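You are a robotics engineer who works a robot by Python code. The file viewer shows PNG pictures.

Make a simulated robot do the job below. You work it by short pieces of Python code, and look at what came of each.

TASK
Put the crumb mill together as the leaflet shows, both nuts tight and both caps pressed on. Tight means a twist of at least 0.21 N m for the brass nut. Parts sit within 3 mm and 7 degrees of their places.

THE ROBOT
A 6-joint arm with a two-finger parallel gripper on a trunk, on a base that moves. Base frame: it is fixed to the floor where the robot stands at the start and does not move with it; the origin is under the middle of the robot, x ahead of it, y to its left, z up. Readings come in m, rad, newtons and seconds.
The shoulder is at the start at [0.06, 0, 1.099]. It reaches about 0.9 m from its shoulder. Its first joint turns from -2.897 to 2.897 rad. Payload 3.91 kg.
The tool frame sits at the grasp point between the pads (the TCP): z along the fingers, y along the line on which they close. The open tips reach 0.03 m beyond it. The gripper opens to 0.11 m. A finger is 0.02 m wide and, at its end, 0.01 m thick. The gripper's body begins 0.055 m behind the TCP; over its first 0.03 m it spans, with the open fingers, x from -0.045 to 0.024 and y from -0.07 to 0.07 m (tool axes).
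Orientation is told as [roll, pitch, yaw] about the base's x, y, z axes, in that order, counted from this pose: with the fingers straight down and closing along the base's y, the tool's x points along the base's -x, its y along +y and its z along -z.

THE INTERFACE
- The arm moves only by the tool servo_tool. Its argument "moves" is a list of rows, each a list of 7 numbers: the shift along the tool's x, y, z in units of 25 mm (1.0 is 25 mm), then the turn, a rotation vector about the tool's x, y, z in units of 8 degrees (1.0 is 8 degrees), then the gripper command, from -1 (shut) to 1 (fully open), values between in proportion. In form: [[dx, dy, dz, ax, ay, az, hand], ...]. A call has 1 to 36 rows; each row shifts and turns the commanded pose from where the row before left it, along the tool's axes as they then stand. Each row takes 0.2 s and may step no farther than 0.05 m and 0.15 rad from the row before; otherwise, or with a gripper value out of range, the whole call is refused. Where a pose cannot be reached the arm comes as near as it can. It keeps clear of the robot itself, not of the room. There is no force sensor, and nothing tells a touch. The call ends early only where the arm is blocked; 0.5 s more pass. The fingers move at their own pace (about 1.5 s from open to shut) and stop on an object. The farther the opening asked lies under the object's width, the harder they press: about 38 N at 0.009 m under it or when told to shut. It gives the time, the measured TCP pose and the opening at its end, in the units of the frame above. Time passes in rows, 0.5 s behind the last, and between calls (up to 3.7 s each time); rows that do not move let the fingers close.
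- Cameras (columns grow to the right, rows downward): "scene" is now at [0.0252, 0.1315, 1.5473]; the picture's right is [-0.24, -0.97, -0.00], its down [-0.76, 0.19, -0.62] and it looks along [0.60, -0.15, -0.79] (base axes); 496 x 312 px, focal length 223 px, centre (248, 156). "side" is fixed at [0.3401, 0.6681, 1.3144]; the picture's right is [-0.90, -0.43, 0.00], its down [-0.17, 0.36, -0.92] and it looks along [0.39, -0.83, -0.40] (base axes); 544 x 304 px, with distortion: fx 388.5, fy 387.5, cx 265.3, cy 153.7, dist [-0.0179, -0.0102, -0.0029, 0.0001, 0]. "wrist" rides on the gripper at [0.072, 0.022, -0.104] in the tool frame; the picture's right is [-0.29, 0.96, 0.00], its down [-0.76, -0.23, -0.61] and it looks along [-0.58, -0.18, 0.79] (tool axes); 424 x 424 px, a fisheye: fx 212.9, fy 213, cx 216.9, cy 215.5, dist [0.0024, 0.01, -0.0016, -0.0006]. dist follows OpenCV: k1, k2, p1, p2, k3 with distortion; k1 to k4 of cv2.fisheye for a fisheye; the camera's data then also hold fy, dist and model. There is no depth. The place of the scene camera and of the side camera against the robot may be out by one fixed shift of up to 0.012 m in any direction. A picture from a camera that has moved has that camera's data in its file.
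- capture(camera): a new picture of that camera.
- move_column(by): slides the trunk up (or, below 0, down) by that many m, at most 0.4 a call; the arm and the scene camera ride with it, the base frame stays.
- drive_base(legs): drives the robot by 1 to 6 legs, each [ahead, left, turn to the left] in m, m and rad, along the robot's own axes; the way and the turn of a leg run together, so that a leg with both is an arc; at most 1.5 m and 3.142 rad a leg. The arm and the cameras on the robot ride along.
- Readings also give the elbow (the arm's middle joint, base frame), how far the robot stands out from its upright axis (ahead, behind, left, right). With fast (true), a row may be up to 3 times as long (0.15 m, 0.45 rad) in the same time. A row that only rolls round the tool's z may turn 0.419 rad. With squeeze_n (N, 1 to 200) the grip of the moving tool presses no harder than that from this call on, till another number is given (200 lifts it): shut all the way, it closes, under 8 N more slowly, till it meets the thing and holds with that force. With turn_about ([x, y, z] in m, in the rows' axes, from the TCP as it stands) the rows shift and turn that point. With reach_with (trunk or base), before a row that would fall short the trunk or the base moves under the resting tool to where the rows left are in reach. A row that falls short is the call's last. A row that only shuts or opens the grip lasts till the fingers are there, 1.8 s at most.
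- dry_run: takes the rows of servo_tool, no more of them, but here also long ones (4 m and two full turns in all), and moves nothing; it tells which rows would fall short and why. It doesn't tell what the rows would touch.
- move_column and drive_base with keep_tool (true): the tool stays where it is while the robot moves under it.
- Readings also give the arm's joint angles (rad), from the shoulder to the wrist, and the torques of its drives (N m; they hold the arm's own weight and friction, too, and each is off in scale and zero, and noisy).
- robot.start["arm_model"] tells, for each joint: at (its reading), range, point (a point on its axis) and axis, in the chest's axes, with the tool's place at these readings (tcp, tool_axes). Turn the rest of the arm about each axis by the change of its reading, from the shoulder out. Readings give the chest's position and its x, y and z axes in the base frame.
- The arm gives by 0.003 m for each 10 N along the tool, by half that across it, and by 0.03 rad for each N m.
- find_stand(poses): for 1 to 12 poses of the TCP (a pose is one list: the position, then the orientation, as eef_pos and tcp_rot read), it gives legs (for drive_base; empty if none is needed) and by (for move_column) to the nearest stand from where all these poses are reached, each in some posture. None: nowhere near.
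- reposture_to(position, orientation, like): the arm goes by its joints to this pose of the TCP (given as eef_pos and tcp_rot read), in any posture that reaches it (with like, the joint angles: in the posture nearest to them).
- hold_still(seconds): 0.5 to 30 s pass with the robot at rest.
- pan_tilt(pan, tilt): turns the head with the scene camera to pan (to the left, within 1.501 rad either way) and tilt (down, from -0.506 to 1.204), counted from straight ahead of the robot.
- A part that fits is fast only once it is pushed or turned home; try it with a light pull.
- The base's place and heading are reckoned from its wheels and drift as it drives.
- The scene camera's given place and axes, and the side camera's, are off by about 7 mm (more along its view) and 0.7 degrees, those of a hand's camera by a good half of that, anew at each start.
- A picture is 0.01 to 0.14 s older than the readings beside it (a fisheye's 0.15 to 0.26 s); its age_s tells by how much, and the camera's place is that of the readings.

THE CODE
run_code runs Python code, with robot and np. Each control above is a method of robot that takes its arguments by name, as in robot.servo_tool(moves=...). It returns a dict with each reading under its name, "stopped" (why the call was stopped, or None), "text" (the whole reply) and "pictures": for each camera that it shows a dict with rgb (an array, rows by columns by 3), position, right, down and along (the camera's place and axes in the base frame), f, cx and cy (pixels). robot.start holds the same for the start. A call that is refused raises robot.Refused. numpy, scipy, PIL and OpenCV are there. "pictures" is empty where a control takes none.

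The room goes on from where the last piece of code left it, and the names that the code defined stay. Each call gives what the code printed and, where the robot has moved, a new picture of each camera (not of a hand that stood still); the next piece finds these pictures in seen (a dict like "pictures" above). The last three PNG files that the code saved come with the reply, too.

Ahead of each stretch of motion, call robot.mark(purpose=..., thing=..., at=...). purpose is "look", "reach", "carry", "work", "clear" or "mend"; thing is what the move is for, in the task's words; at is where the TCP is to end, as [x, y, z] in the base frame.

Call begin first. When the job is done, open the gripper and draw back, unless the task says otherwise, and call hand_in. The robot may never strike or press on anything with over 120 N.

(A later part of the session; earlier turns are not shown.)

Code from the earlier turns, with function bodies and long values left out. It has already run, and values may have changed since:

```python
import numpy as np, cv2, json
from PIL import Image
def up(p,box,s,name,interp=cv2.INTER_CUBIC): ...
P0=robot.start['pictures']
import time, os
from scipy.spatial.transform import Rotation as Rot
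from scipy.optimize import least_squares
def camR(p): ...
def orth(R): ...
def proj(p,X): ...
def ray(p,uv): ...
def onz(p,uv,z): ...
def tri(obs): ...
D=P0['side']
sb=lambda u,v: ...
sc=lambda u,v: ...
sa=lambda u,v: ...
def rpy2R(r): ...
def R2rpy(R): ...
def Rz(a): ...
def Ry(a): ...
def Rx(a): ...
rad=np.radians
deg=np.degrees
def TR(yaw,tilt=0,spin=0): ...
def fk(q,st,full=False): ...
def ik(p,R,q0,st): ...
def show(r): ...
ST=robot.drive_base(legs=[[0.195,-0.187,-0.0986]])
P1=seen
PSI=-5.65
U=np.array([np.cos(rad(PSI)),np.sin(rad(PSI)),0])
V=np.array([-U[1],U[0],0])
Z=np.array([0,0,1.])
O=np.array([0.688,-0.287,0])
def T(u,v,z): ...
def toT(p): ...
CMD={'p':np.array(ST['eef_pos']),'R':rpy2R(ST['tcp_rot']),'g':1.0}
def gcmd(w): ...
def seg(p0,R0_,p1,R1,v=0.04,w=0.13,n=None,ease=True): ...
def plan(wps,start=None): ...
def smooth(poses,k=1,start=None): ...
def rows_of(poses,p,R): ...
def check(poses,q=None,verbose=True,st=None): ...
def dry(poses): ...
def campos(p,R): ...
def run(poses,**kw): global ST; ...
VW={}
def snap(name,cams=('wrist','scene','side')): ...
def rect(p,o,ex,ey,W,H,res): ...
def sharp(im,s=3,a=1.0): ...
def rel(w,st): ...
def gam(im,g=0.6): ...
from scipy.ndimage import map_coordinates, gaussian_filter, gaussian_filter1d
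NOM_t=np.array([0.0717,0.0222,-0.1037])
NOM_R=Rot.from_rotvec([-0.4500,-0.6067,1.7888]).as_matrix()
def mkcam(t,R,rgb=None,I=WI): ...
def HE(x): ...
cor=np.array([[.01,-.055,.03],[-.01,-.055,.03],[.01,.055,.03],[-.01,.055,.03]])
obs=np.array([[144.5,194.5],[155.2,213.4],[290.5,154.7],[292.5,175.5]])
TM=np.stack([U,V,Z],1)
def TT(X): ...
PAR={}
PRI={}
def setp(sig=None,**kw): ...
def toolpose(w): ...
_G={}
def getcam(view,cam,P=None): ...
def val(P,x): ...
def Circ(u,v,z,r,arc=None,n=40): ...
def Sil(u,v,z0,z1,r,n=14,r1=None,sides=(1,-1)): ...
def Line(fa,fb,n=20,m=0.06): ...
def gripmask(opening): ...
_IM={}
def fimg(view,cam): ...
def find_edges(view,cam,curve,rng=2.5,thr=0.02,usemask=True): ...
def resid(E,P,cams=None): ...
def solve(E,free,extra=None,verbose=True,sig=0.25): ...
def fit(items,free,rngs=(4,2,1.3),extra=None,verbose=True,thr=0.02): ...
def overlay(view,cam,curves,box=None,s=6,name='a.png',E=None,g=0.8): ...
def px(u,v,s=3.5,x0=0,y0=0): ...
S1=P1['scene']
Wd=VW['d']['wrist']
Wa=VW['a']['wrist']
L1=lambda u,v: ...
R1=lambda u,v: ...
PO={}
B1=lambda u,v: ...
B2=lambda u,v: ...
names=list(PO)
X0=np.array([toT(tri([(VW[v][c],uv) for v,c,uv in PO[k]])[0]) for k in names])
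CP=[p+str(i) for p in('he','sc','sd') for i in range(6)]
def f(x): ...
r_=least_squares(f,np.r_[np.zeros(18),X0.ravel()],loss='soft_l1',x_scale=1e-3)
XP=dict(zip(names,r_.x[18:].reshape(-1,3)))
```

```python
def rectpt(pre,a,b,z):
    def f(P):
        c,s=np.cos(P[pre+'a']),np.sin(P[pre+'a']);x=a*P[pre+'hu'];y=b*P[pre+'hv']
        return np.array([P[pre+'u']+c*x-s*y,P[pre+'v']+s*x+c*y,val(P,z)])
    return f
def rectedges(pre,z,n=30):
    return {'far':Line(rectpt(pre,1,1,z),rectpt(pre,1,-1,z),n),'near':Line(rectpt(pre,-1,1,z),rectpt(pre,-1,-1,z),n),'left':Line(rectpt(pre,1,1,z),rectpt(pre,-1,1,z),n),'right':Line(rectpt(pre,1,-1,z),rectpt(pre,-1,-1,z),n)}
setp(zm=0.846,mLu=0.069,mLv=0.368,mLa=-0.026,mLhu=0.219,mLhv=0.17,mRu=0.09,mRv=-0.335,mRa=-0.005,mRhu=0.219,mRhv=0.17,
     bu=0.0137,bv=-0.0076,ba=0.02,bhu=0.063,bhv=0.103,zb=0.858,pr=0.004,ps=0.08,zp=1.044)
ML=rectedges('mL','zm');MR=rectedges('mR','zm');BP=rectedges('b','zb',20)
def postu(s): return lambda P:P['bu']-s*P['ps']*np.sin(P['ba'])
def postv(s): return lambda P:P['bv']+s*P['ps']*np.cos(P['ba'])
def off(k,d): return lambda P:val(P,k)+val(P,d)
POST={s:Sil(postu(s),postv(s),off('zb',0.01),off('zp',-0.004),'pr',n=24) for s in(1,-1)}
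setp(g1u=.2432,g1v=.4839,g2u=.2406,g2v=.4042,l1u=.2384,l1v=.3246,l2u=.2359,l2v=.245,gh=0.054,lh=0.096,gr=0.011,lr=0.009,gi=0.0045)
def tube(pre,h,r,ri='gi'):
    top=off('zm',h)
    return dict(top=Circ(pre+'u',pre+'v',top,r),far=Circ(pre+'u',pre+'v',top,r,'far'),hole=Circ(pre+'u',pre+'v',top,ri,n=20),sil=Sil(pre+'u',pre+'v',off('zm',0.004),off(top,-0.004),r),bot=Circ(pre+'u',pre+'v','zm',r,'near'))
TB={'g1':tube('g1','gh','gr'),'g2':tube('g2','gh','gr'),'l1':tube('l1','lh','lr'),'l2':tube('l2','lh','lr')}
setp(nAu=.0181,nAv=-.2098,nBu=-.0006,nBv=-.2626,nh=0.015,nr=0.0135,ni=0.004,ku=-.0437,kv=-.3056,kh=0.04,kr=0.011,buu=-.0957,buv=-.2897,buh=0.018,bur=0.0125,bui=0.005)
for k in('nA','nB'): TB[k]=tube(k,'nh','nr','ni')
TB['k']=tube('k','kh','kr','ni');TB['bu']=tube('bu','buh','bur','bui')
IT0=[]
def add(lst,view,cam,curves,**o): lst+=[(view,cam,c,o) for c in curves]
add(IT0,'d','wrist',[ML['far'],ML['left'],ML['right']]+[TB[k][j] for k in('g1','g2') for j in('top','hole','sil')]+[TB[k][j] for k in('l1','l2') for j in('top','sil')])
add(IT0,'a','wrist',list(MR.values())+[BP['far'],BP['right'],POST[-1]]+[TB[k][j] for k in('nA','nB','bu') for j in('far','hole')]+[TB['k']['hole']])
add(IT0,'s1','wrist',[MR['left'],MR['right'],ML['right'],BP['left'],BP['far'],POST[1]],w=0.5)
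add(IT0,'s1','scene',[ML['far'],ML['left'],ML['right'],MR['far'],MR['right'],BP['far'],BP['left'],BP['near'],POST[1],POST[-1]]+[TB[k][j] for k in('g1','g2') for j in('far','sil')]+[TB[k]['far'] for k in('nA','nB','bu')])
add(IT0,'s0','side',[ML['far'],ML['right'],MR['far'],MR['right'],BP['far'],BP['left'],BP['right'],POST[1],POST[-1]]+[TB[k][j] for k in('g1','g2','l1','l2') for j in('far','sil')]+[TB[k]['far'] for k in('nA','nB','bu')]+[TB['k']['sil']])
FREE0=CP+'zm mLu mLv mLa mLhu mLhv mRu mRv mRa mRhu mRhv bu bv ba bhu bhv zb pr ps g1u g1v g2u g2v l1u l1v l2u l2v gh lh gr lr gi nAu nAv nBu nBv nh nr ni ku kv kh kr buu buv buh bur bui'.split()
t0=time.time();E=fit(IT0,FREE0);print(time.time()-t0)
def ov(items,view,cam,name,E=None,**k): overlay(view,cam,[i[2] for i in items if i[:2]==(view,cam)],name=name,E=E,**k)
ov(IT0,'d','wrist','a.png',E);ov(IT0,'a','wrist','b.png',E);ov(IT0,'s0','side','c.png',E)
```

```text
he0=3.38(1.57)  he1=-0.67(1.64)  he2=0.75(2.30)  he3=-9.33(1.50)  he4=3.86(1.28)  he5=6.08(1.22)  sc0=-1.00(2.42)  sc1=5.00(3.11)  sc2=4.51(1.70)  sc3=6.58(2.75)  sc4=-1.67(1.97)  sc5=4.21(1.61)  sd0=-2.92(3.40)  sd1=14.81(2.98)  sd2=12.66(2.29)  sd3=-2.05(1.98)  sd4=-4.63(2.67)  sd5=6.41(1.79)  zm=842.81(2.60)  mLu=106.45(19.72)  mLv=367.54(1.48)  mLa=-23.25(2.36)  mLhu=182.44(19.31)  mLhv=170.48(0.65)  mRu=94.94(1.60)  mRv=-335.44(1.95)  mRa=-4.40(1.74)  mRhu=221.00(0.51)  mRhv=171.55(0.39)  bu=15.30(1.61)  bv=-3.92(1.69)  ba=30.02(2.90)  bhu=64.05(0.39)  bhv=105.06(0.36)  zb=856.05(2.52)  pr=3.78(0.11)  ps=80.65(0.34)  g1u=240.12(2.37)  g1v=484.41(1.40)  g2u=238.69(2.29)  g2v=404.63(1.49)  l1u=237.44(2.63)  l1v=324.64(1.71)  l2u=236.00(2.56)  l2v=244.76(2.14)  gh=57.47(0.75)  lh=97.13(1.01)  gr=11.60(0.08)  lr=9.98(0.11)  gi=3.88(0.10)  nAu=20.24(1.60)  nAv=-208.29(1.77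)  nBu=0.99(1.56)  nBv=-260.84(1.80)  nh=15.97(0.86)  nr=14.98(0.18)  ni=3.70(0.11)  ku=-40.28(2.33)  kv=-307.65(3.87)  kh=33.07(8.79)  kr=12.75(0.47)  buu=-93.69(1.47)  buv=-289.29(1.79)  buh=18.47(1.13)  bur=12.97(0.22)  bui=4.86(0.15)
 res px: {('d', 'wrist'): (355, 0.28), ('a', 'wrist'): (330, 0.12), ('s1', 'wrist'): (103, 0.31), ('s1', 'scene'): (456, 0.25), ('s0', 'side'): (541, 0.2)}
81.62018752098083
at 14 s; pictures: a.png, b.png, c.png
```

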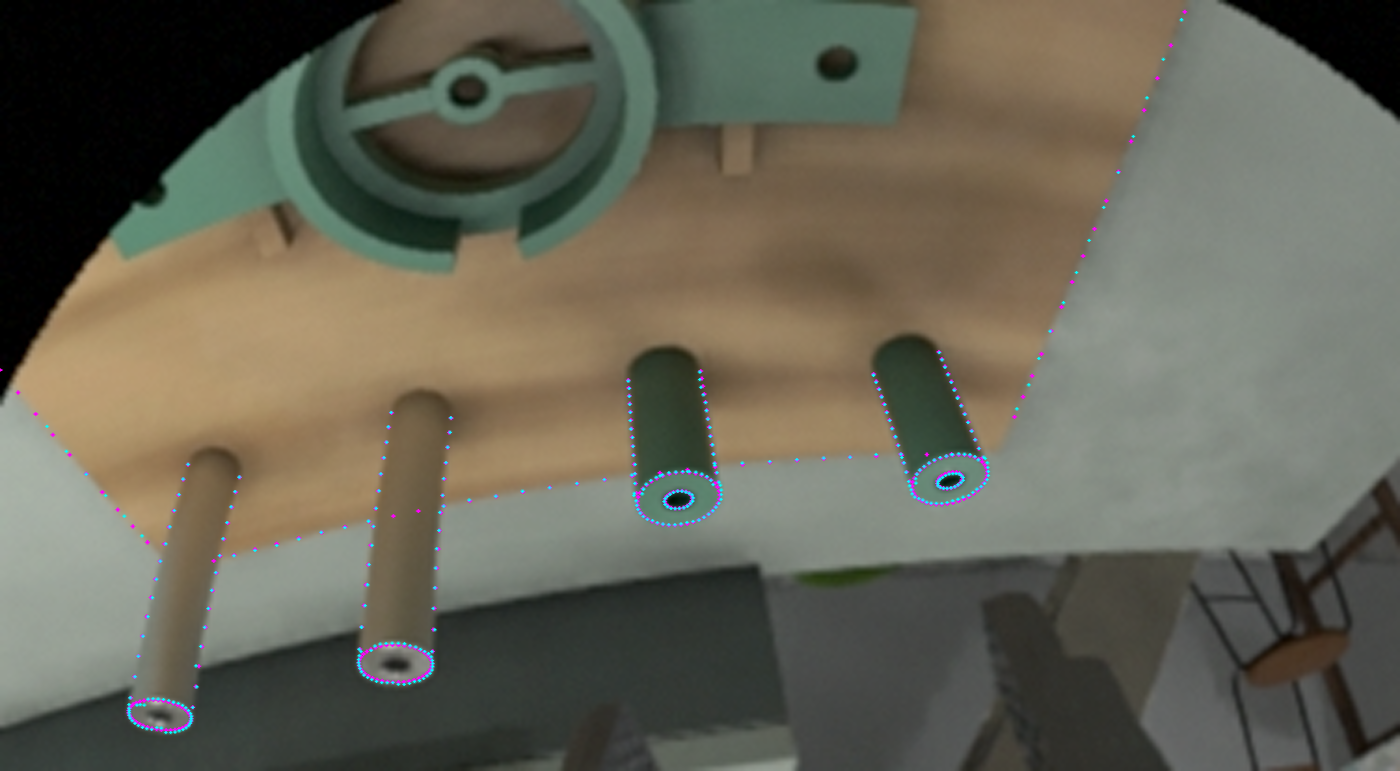

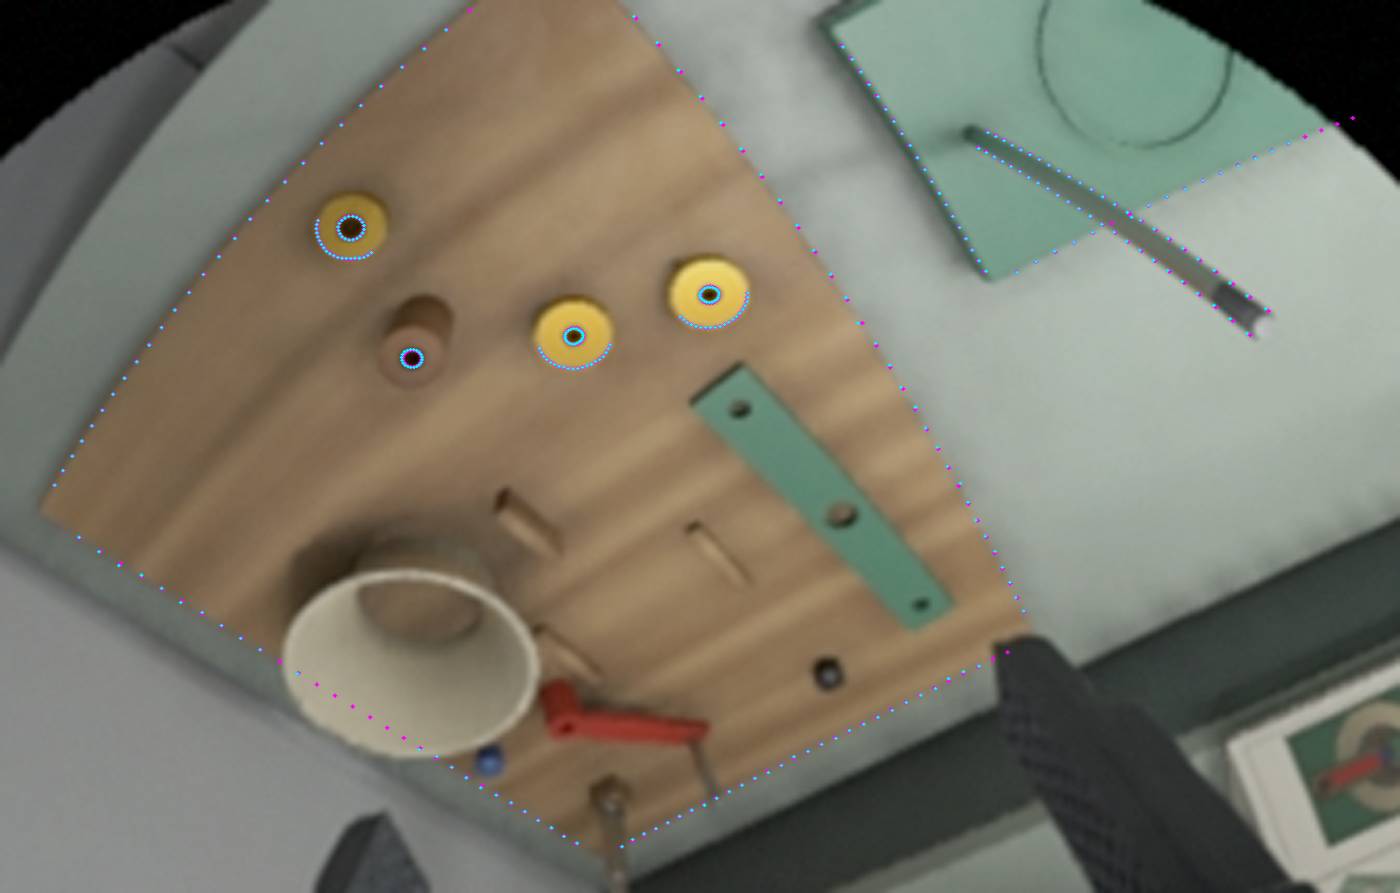

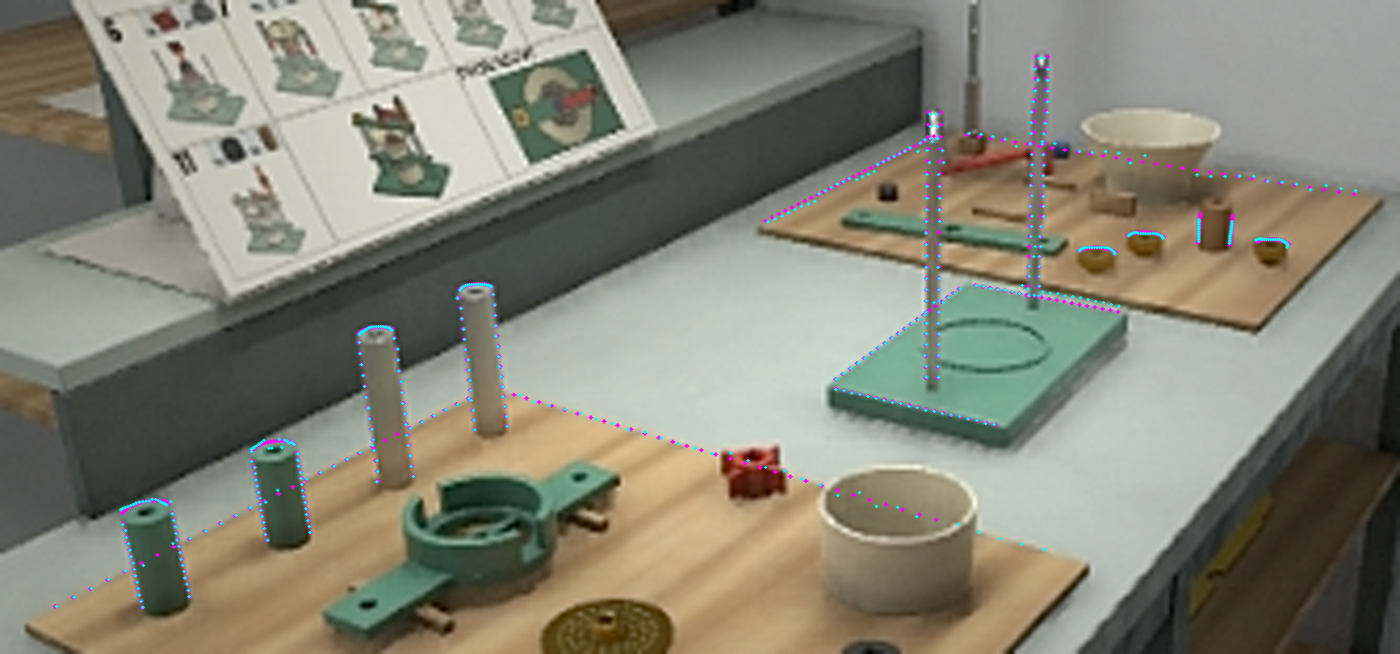

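```python
class Rec(dict):
    def __getitem__(s,k): s.used.add(k);return dict.__getitem__(s,k)
def proj(p,X):
    X=np.atleast_2d(X);R=p['R'] if 'R' in p else orth(camR(p))
    c=(X-p['position'])@R
    fy=p.get('fy',p['f']); m=p.get('model')
    if m=='fisheye':
        r=np.hypot(c[:,0],c[:,1]); th=np.arctan2(r,c[:,2]); k=p['dist'];t2=th*th
        s=th*(1+t2*(k[0]+t2*(k[1]+t2*(k[2]+t2*k[3]))))/np.maximum(r,1e-12); x=c[:,0]*s;y=c[:,1]*s
    else:
        x=c[:,0]/c[:,2];y=c[:,1]/c[:,2]
        if m=='radial':
            k1,k2,p1,p2,k3=p['dist'];r2=x*x+y*y;f=1+k1*r2+k2*r2**2+k3*r2**3
            x,y=x*f+2*p1*x*y+p2*(r2+2*x*x),y*f+p1*(r2+2*y*y)+2*p2*x*y
    return np.stack([p['f']*x+p['cx'],fy*y+p['cy']],1)
_getcam0=getcam
def getcam(view,cam,P=None):
    d=_getcam0(view,cam,P);d['view']=view;return d
def solve(E,free,extra=None,verbose=True,sig=0.25,iters=6):
    free=list(dict.fromkeys(free));ix={k:i for i,k in enumerate(free)};x0={k:PAR[k] for k in free};n=len(free);h=1e-5
    E=[e for e in E if e['ok'].any()];cdep={}
    for e in E:
        key=(e['view'],e['cam'])
        if key not in cdep:
            R_=Rec(PAR);R_.used=set();getcam(*key,R_);cdep[key]=[k for k in R_.used if k in ix]
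        R_=Rec(PAR);R_.used=set();e['curve'](R_,getcam(*key));e['dep']=[k for k in R_.used if k in ix]
    for it in range(iters):
        H=np.zeros((n,n));g=np.zeros(n);cams={}
        for key,dep in cdep.items():
            cams[key]={None:getcam(*key)}
            for k in dep: PAR[k]+=h;cams[key][k]=getcam(*key);PAR[k]-=h
        for e in E:
            cs=cams[(e['view'],e['cam'])];c=cs[None];ok=e['ok'];pt=e['pt'][ok];nm=e['nm'][ok]
            Xw=TT(e['curve'](PAR,c)[0][ok]);r0=((proj(c,Xw)-pt)*nm).sum(1)
            ks=list(set(e['dep'])|set(k for k in cs if k));J=np.zeros((len(r0),len(ks)))
            for j,k in enumerate(ks):
                c2=cs.get(k,c);X2=Xw
                if k in e['dep']: PAR[k]+=h;X2=TT(e['curve'](PAR,c2)[0][ok]);PAR[k]-=h
                J[:,j]=(((proj(c2,X2)-pt)*nm).sum(1)-r0)/h
            w=e.get('w',1)**2*min(1,8/len(r0))/sig**2/(1+(r0/sig/1.5)**2)
            ii=[ix[k] for k in ks];H[np.ix_(ii,ii)]+=J.T@(J*w[:,None]);g[ii]+=J.T@(w*r0)
        for k,i in ix.items():
            m,s=PRI.get(k,(x0[k],0.02));H[i,i]+=1/s**2;g[i]+=(PAR[k]-m)/s**2
        if extra:
            R_=Rec(PAR);R_.used=set();r0=np.array(extra(R_));J=np.zeros((len(r0),n))
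            for k in R_.used:
                if k in ix: PAR[k]+=h;J[:,ix[k]]=(np.array(extra(PAR))-r0)/h;PAR[k]-=h
            H+=J.T@J;g+=J.T@r0
        dx=-np.linalg.solve(H,g)
        for k,i in ix.items(): PAR[k]+=dx[i]
        if np.abs(dx).max()<2e-5: break
    sd=np.sqrt(np.diag(np.linalg.inv(H)))*1000
    if verbose: print('  '.join('%s=%.2f(%.2f)'%(k,PAR[k]*1000,s) for k,s in zip(free,sd) if verbose is True or k in verbose))
_TP={}
def tpose(view):
    w=VW[view]['wrist']
    if view not in _TP or _TP[view][0] is not w:
        p,R=toolpose(w);_TP[view]=(w,toT(p),TM.T@R)
    return _TP[view][1:]
def InTool(curve):
    "curve given in tool coordinates"
    def f(P,c):
        p,R=tpose(c['view']);c2=dict(c);c2['T']=R.T@(c['T']-p);X,t=curve(P,c2);return p+X@R.T,t@R.T
    return f
setp(0.001,pw=0.01,pz=0.03);setp(0.0003,pe=0.0)
def pads(op):
    out=[]
    for s in(1,-1):
        pt=lambda x,z,s=s:(lambda P:np.array([x*P['pw'],s*(op/2+P['pe']),P['pz'] if z is None else z]))
        out+=[InTool(Line(pt(1,None),pt(-1,None),10,0.2)),InTool(Line(pt(-1,None),pt(-1,-0.02),16,0.1))]
    return out
VW['s1']['st']={'opening':0.1101}
ITP=[]
for v in('s1','a','b','c'): add(ITP,v,'wrist',pads(0.1101),mask=False,w=0.6)
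add(ITP,'d','wrist',pads(0.0701),mask=False,w=0.6)
setp(mLu=0.068,mLhu=0.221);PRI['mLhu']=(0.221,0.001)
t0=time.time();E=fit(IT0+ITP,FREE0+['pw','pz','pe']);print(time.time()-t0)
ov(ITP,'b','wrist','a.png',E);ov(ITP,'d','wrist','b.png',E);ov(ITP,'s1','wrist','c.png',E)
```

```text
he0=1.60(0.85)  he1=-1.08(0.19)  he2=0.61(0.96)  he3=-9.47(1.29)  he4=3.98(1.03)  he5=6.86(0.69)  sc0=0.68(1.79)  sc1=3.50(2.49)  sc2=3.95(0.94)  sc3=6.85(2.49)  sc4=-3.34(1.72)  sc5=4.05(0.90)  sd0=-4.42(2.87)  sd1=13.36(2.00)  sd2=12.28(2.03)  sd3=-2.37(1.62)  sd4=-4.36(2.40)  sd5=6.32(1.48)  zm=843.14(1.12)  mLu=70.25(1.64)  mLv=368.56(0.41)  mLa=-23.25(1.75)  mLhu=221.00(1.00)  mLhv=171.09(0.47)  mRu=96.71(1.07)  mRv=-336.37(0.64)  mRa=-4.32(1.52)  mRhu=221.36(0.43)  mRhv=171.71(0.33)  bu=16.98(0.97)  bv=-4.61(0.42)  ba=29.53(2.43)  bhu=64.19(0.36)  bhv=105.10(0.32)  zb=856.61(1.11)  pr=3.79(0.11)  ps=80.72(0.28)  g1u=241.76(1.18)  g1v=484.65(0.45)  g2u=240.28(1.17)  g2v=404.77(0.30)  l1u=239.26(1.74)  l1v=324.58(0.70)  l2u=237.72(1.76)  l2v=244.60(1.34)  gh=58.18(0.68)  lh=97.65(0.93)  gr=11.61(0.07)  lr=10.00(0.11)  gi=3.89(0.10)  nAu=21.85(0.98)  nAv=-209.09(0.45)  nBu=2.56(0.96)  nBv=-261.66(0.49)  nh=16.25(0.76)  nr=14.99(0.17)  ni=3.70(0.10)  ku=-38.79(1.84)  kv=-308.47(3.14)  kh=33.42(7.65)  kr=12.77(0.46)  buu=-92.18(0.89)  buv=-290.07(0.55)  buh=18.81(1.00)  bur=12.97(0.22)  bui=4.86(0.15)  pw=9.52(0.83)  pz=30.04(0.90)  pe=0.21(0.17)
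 res px: {('d', 'wrist'): (400, 0.31), ('a', 'wrist'): (379, 0.12), ('s1', 'wrist'): (154, 0.25), ('s1', 'scene'): (455, 0.24), ('s0', 'side'): (541, 0.2), ('b', 'wrist'): (51, 0.15), ('c', 'wrist'): (51, 0.13)}
3.3502697944641113
at 14 s; pictures: a.png, b.png, c.png
```

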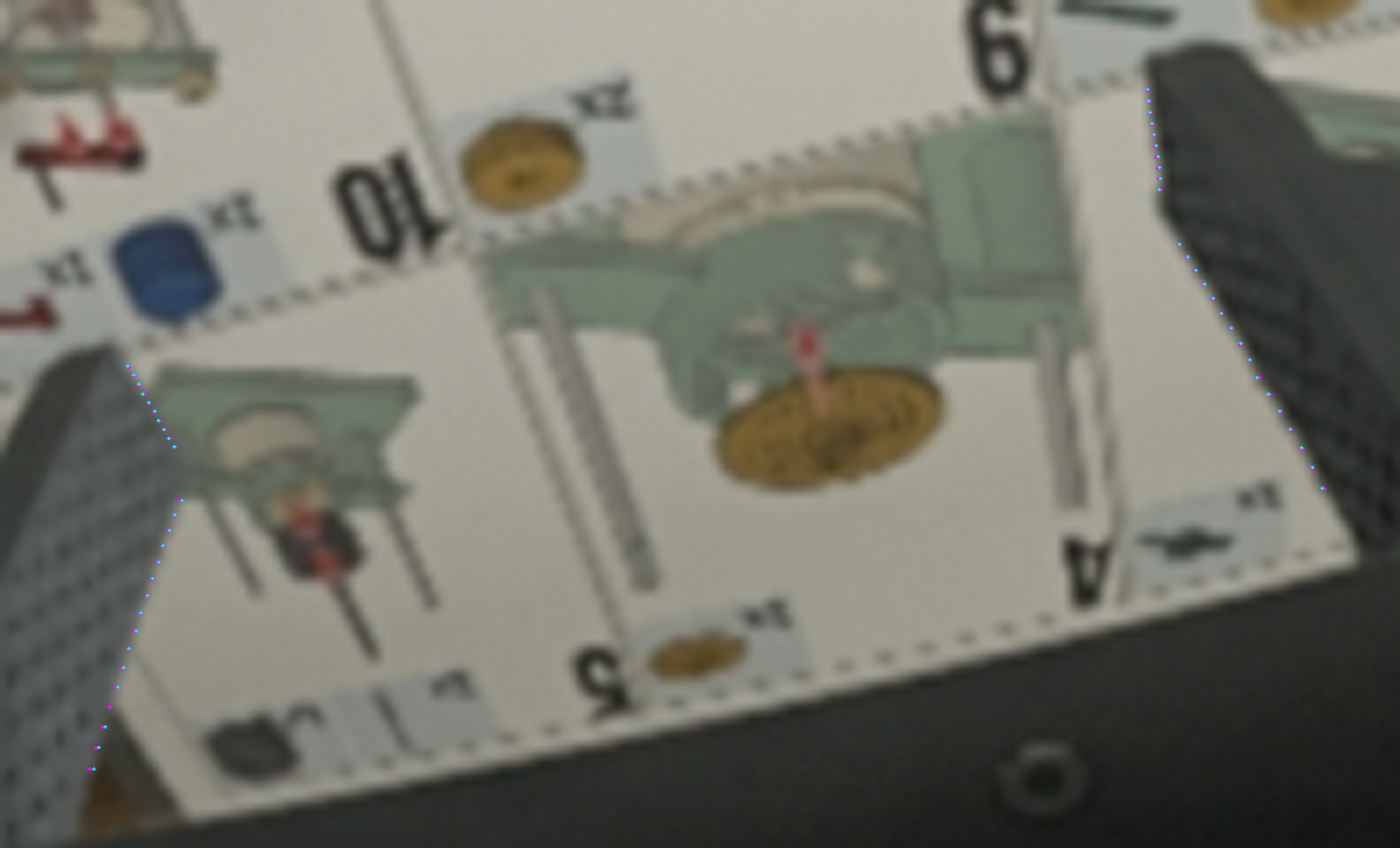

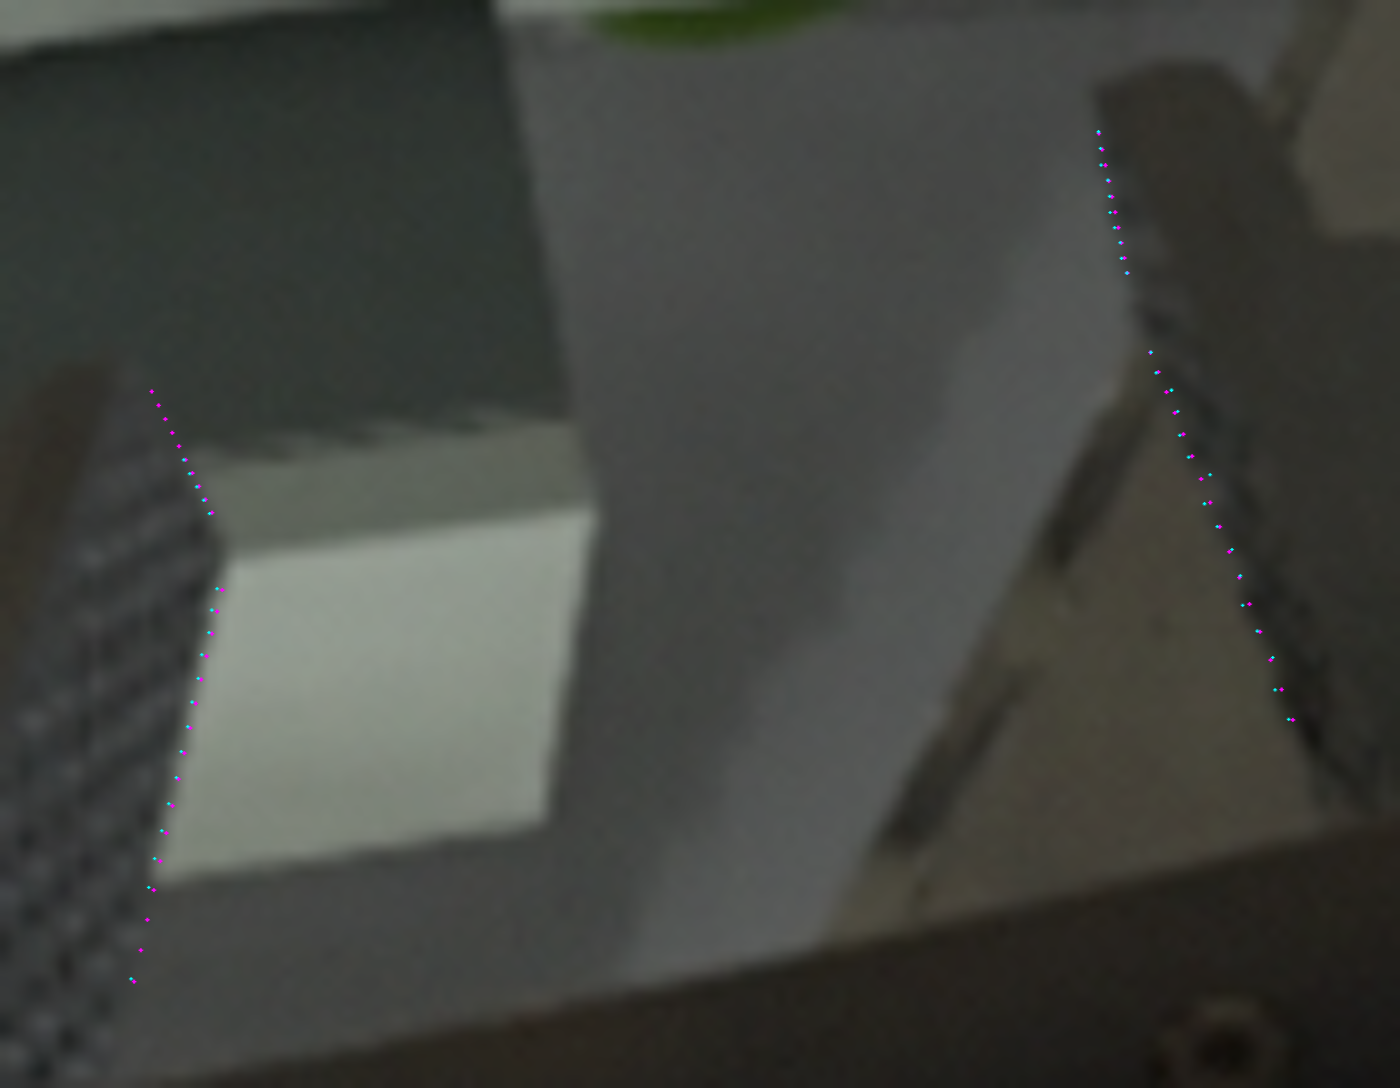

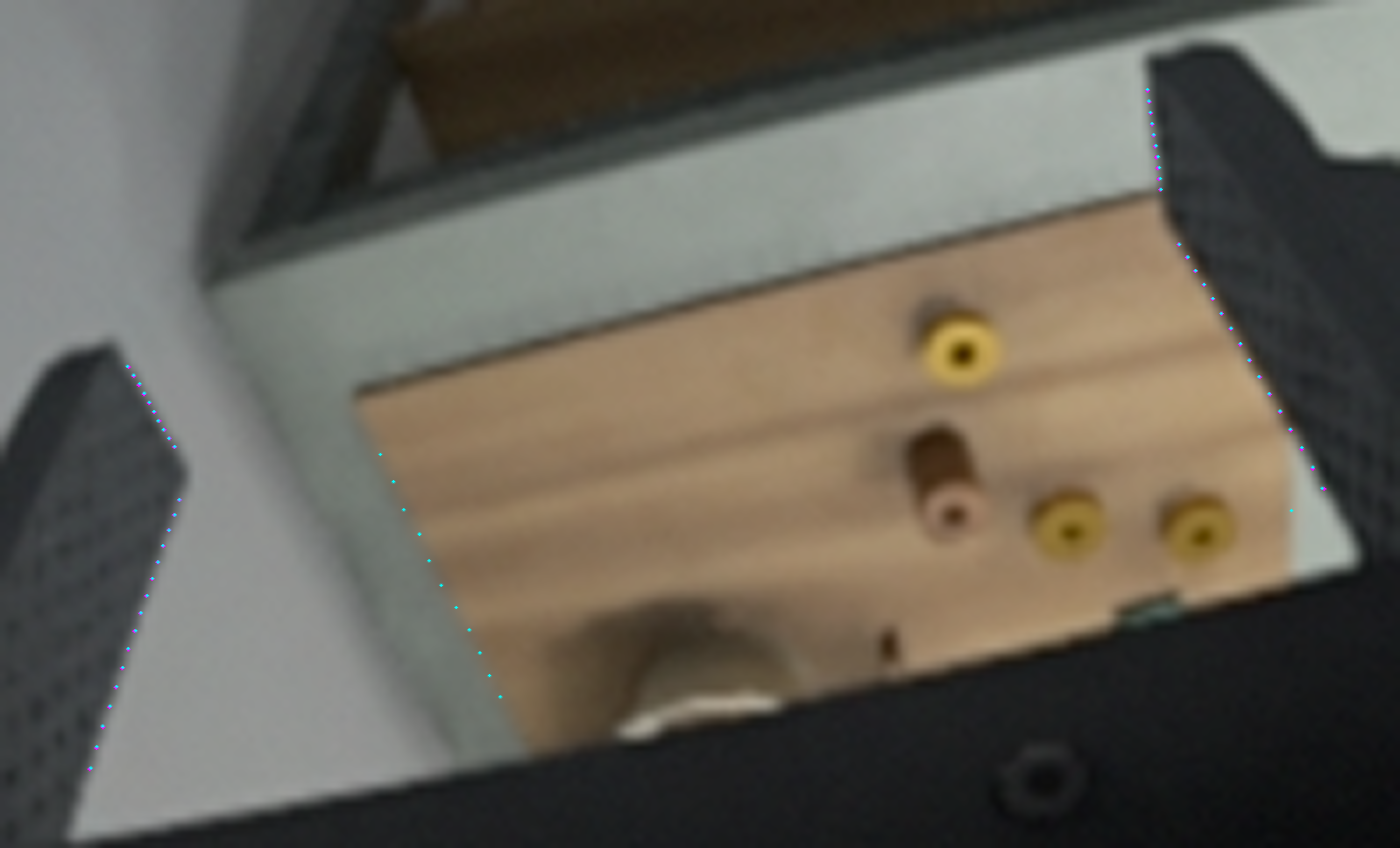

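```python
from scipy.ndimage import spline_filter
GAM=2.2
def fimg(view,cam):
    w=VW[view][cam]
    if (view,cam) not in _IM or _IM[(view,cam)][0] is not w:
        im=(w['rgb']/255.).astype(np.float32)**GAM
        co=[spline_filter(gaussian_filter(im[...,i],0.4),3) for i in range(3)]
        m=gripmask(VW[view].get('st',{}).get('opening',0.11)) if cam=='wrist' else np.zeros(im.shape[:2],np.uint8)
        _IM[(view,cam)]=(w,co,m)
    return _IM[(view,cam)][1:]
def find_edges(view,cam,curve,rng=2.5,thr=0.02,usemask=True):
    c=getcam(view,cam);X,t=curve(PAR,c);co,m=fimg(view,cam)
    p=proj(c,TT(X));q=proj(c,TT(X+1e-4*t));tg=q-p;tg/=np.linalg.norm(tg,axis=1)[:,None]+1e-12;nm=np.stack([-tg[:,1],tg[:,0]],1)
    s=np.arange(-rng-0.2,rng+0.21,0.1)
    H,W=m.shape;ok=(p[:,0]>2)&(p[:,0]<W-3)&(p[:,1]>2)&(p[:,1]<H-3)
    if usemask: ok[ok]&=m[p[ok,1].round().astype(int),p[ok,0].round().astype(int)]==0
    pr=0
    for o in(-0.6,0,0.6):
        Q=p[:,None]+s[None,:,None]*nm[:,None]+o*tg[:,None]
        pr=pr+np.stack([map_coordinates(x,[Q[...,1],Q[...,0]],order=3,prefilter=False,mode='nearest') for x in co],-1)/3
    g=np.linalg.norm(np.gradient(pr,0.1,axis=1),axis=-1)
    g=g/(GAM*np.maximum(pr.mean((1,2)),1e-3)[:,None]**(1-1/GAM))
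    pk=(g[:,1:-1]>=g[:,:-2])&(g[:,1:-1]>g[:,2:]);sc_=np.where(pk,g[:,1:-1]*np.exp(-0.5*(s[1:-1]/(rng*0.9))**2),0)
    i=sc_.argmax(1)+1;k=np.arange(len(p));ok&=(sc_.max(1)>0)&(g[k,i]>thr)
    den=g[k,i-1]-2*g[k,i]+g[k,i+1];off=s[i]+0.05*(g[k,i-1]-g[k,i+1])/np.where(np.abs(den)>1e-9,den,1)
    return dict(view=view,cam=cam,curve=curve,ok=ok,pt=p+off[:,None]*nm,nm=nm,g=g[k,i])
def fit(items,free,rngs=(4,2,1.3),extra=None,verbose=True,thr=0.02):
    for j,rg in enumerate(rngs):
        E=[]
        for it in items:
            o=it[3] if len(it)>3 else {}
            e=find_edges(it[0],it[1],it[2],min(rg,o.get('rng',99)),o.get('thr',thr),o.get('mask',True));e['w']=o.get('w',1 if it[1]=='wrist' else 0.6);E.append(e)
        solve(E,free,extra,verbose if j==len(rngs)-1 else False,sig=max(0.25,rg/5))
    if verbose:
        rs=resid(E,PAR);by={}
        for e,r in zip(E,rs): by.setdefault(e['view']+':'+e['cam'][:2],[]).append(r)
        print(' res px:',{k:(len(np.concatenate(v)),round(float(1.48*np.median(np.abs(np.concatenate(v)))),2) if len(np.concatenate(v)) else None) for k,v in by.items()})
    return E
for GAM in(1.0,1.6,2.8,2.2):
    _IM.clear();print(GAM)
    E=fit(IT0+ITP,FREE0+['pw','pz','pe'],rngs=(2,1.3),verbose='he0 he1 he2 he3 he4 he5 zm bu bv ps pr g1u g1v gr gi gh lh lr pw pz pe ni'.split())
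```

```text
1.0
he0=1.46(0.84)  he1=-1.08(0.19)  he2=0.62(0.96)  he3=-9.30(1.32)  he4=3.92(1.08)  he5=6.93(0.72)  zm=842.97(1.15)  bu=16.98(0.98)  bv=-4.78(0.45)  pr=3.78(0.11)  ps=80.68(0.30)  g1u=242.22(1.22)  g1v=484.85(0.48)  gh=58.09(0.78)  lh=97.59(1.08)  gr=11.66(0.08)  lr=10.03(0.12)  gi=3.91(0.10)  ni=3.71(0.10)  pw=9.60(0.83)  pz=30.02(0.90)  pe=0.19(0.17)
 res px: {'d:wr': (404, 0.32), 'a:wr': (381, 0.11), 's1:wr': (155, 0.2), 's1:sc': (455, 0.26), 's0:si': (546, 0.21), 'b:wr': (51, 0.15), 'c:wr': (52, 0.15)}
1.6
he0=1.58(0.85)  he1=-1.09(0.19)  he2=0.26(0.96)  he3=-8.54(1.32)  he4=4.31(1.07)  he5=6.39(0.72)  zm=843.26(1.15)  bu=16.30(0.98)  bv=-4.62(0.45)  pr=3.88(0.11)  ps=80.76(0.30)  g1u=242.22(1.22)  g1v=485.01(0.48)  gh=57.63(0.78)  lh=97.41(1.07)  gr=11.81(0.08)  lr=10.02(0.11)  gi=4.34(0.10)  ni=4.10(0.10)  pw=9.70(0.83)  pz=30.11(0.90)  pe=0.21(0.17)
 res px: {'d:wr': (403, 0.29), 'a:wr': (380, 0.11), 's1:wr': (154, 0.22), 's1:sc': (455, 0.25), 's0:si': (545, 0.22), 'b:wr': (52, 0.14), 'c:wr': (52, 0.14)}
2.8
he0=1.45(0.84)  he1=-1.11(0.19)  he2=-0.23(0.96)  he3=-6.82(1.35)  he4=4.48(1.08)  he5=5.08(0.72)  zm=843.73(1.15)  bu=15.23(0.98)  bv=-4.60(0.45)  pr=4.06(0.11)  ps=80.87(0.31)  g1u=242.44(1.21)  g1v=485.18(0.48)  gh=56.96(0.78)  lh=97.14(1.09)  gr=12.05(0.08)  lr=10.01(0.12)  gi=4.78(0.10)  ni=4.52(0.10)  pw=9.97(0.82)  pz=30.17(0.90)  pe=0.19(0.16)
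 res px: {'d:wr': (403, 0.24), 'a:wr': (378, 0.12), 's1:wr': (151, 0.25), 's1:sc': (455, 0.28), 's0:si': (548, 0.24), 'b:wr': (52, 0.21), 'c:wr': (52, 0.19)}
2.2
he0=1.52(0.85)  he1=-1.10(0.19)  he2=-0.02(0.96)  he3=-7.43(1.34)  he4=4.45(1.08)  he5=5.63(0.72)  zm=843.48(1.15)  bu=15.59(0.99)  bv=-4.63(0.45)  pr=3.97(0.11)  ps=80.83(0.31)  g1u=242.47(1.22)  g1v=485.17(0.48)  gh=57.13(0.78)  lh=97.22(1.08)  gr=11.95(0.08)  lr=10.02(0.11)  gi=4.61(0.10)  ni=4.32(0.10)  pw=9.83(0.83)  pz=30.16(0.90)  pe=0.20(0.16)
 res px: {'d:wr': (403, 0.26), 'a:wr': (379, 0.11), 's1:wr': (155, 0.23), 's1:sc': (454, 0.26), 's0:si': (548, 0.24), 'b:wr': (52, 0.15), 'c:wr': (52, 0.18)}
at 14 s; pictures: none, as the robot has not moved
```

```python
BIAS={'p':np.zeros(3),'R':np.eye(3)};NOW={}
def upd(name=None,cams=('wrist','scene','side')):
    d=snap(name or '_',cams if name else ('wrist',));p,R=toolpose(d['wrist'])
    NOW.update(p=p,R=R);BIAS.update(p=p-CMD['p'],R=R@CMD['R'].T)
    print(' now T',toT(p),'bias mm',(TM.T@BIAS['p']*1000).round(2),'deg',deg(TM.T@Rot.from_matrix(BIAS['R']).as_rotvec()).round(2))
    return d
def mk(wps,sm=0,start=None):
    w2=[]
    for wp in wps:
        wp=dict(wp)
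        if 'p' in wp: wp['p']=np.array(wp['p'])-BIAS['p']
        if 'R' in wp: wp['R']=BIAS['R'].T@wp['R']
        w2.append(wp)
    ps=plan(w2,start)
    return smooth(ps,sm,start) if sm else ps
def go(wps,name=None,sm=0,**kw):
    ps=mk(wps,sm);qs=check(ps,verbose=False)
    e=max(np.linalg.norm(fk(q,ST)[0]-p[0]) for q,p in zip(qs,ps))
    if e>0.003 and not kw.pop('force',False): check(ps);raise Exception('out of reach %.4f'%e)
    kw.pop('force',None)
    r=run(ps,**kw);d=upd(name)
    tp=[w['p'] for w in wps if 'p' in w];tR=[w['R'] for w in wps if 'R' in w]
    if tp: print(' miss mm',((toT(NOW['p'])-toT(tp[-1]))*1000).round(2),end='')
    if tR: print(' deg',deg(TM.T@Rot.from_matrix(NOW['R']@tR[-1].T).as_rotvec()).round(2),end='')
    print();return d
def show(r): print('t',r['time'],'open',r['opening'],'stopped',r['stopped'],'q',r['joint angles'],'tau',r['joint torques'])
upd()
Rg=TR(PSI+25,43);cg=T(PAR['g1u'],PAR['g1v'],PAR['zm']+0.037)
d=go([dict(p=cg-0.06*Rg[:,2]+0.01*Z,R=Rg,w=0.05)],'e')
up(d['wrist'],(0,0,424,300),3.5,'a.png')
```

```text
now T [0.1862 0.4194 1.008 ] bias mm [ 1.2  -0.63 -2.  ] deg [-0.11 -0.04 -0.03]
t 14.7 open 0.0502 stopped None q [-0.606, 1.276, 0.0, 0.656, -0.243, 0.478, 0.342] tau [1.66, -25.65, 0.03, -7.42, -0.51, -0.89, 0.2]
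 err(T) mm [-1.  -1.3 -2.3] rot deg [-0.09  0.13  0.06] T [0.2032 0.4672 0.9341]
 now T [0.2031 0.4672 0.9346] bias mm [-1.12 -1.28 -1.76] deg [ 0.04  0.17 -0.07]
 miss mm [-2.32 -0.64  0.24] deg [ 0.15  0.21 -0.03]
at 15 s; pictures: scene, wrist, side, a.png
```

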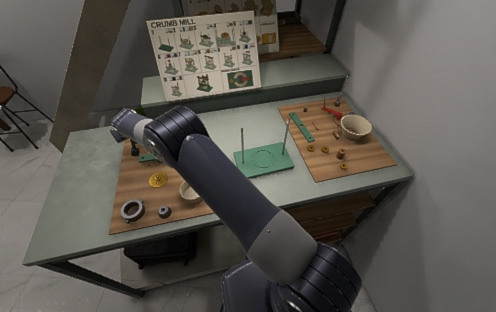

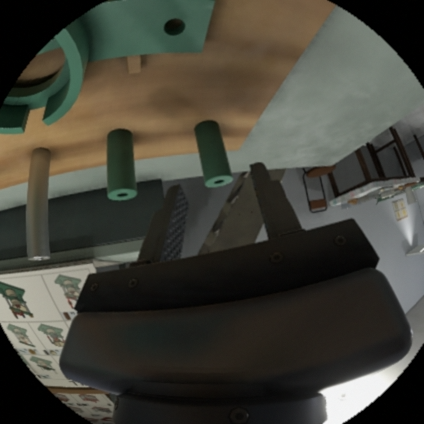

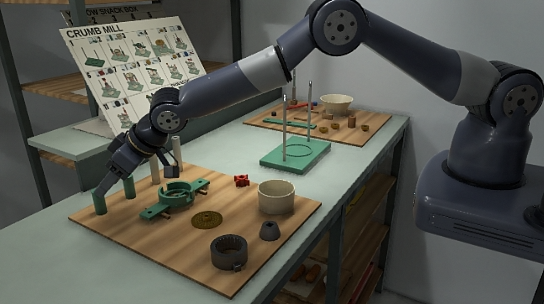

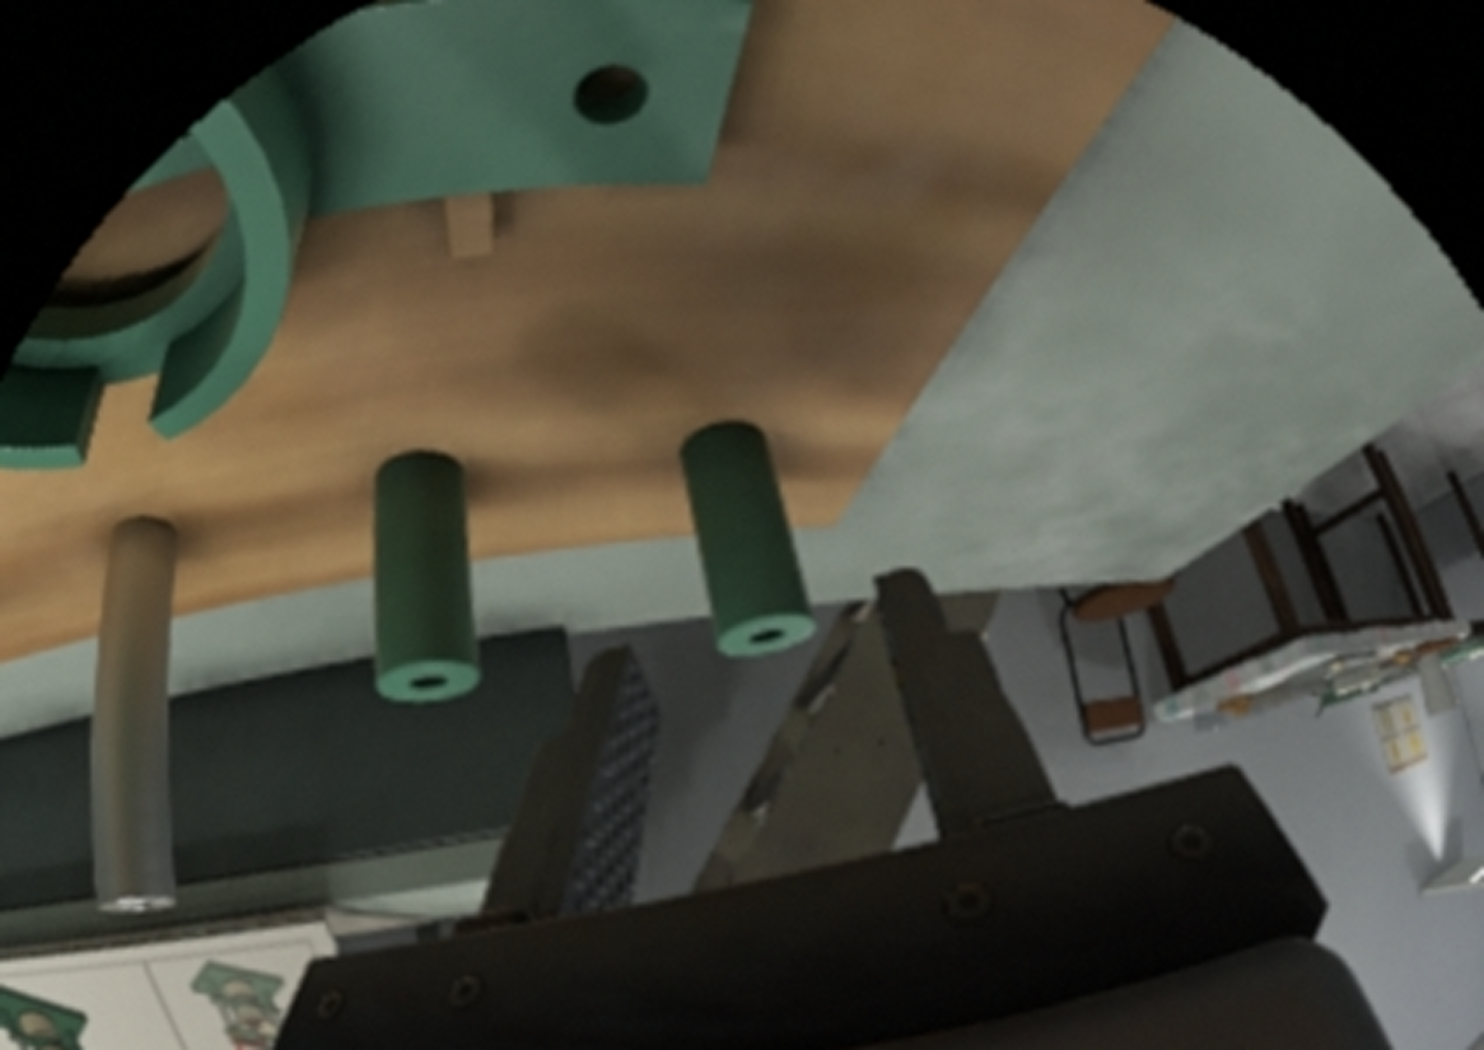

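```python
print(seen['wrist']['position'],VW['e']['wrist']['position'],seen['wrist']['along'],VW['e']['wrist']['along'])
setp(su=0.1293,sv=0.3664,sa=-0.02,sz=0.861,shu=0.015,shv=0.095,shr=0.0047,srz=0.876,sro=0.039,sri=0.032,sfz=0.862,sfi=0.027,sbr=0.008,sbi=0.004,sbz=0.862)
def su_(a,b): return (lambda P:P['su']+val(P,a)*np.cos(P['sa'])-val(P,b)*np.sin(P['sa'])),(lambda P:P['sv']+val(P,a)*np.sin(P['sa'])+val(P,b)*np.cos(P['sa']))
def spt(a,b,z): 
    fu,fv=su_(a,b);return lambda P:np.array([fu(P),fv(P),val(P,z)])
neg=lambda k:(lambda P:-P[k])
SE=dict(hL=Circ(*su_(0,'ps'),'sz','shr',n=24),hR=Circ(*su_(0,neg('ps')),'sz','shr',n=24),
 farL=Line(spt('shu',0.045,'sz'),spt('shu','shv','sz'),12),farR=Line(spt('shu',-0.045,'sz'),spt('shu',neg('shv'),'sz'),12),
 nearL=Line(spt(neg('shu'),0.045,'sz'),spt(neg('shu'),'shv','sz'),12),nearR=Line(spt(neg('shu'),-0.045,'sz'),spt(neg('shu'),neg('shv'),'sz'),12),
 endL=Line(spt(neg('shu'),'shv','sz'),spt('shu','shv','sz'),10),endR=Line(spt(neg('shu'),neg('shv'),'sz'),spt('shu',neg('shv'),'sz'),10),
 roL=Circ('su','sv','srz','sro',(15,165),60),roR=Circ('su','sv','srz','sro',(195,345),60),riL=Circ('su','sv','srz','sri',(15,165),60),riR=Circ('su','sv','srz','sri',(195,345),60),
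 bo=Circ('su','sv','sbz','sbr'),bi=Circ('su','sv','sbz','sbi',n=20),fi=Circ('su','sv','sfz','sfi'))
overlay('d','wrist',list(SE.values()),name='a.png');overlay('e','wrist',list(SE.values()),box=(0,0,230,140),name='b.png');overlay('s0','side',list(SE.values()),name='c.png')
```

```text
[0.8126 0.1381 0.9619] [0.8126 0.1381 0.9619] [ 0.9703  0.1542 -0.1864] [ 0.9703  0.1542 -0.1864]
at 15 s; pictures: a.png, b.png, c.png
```

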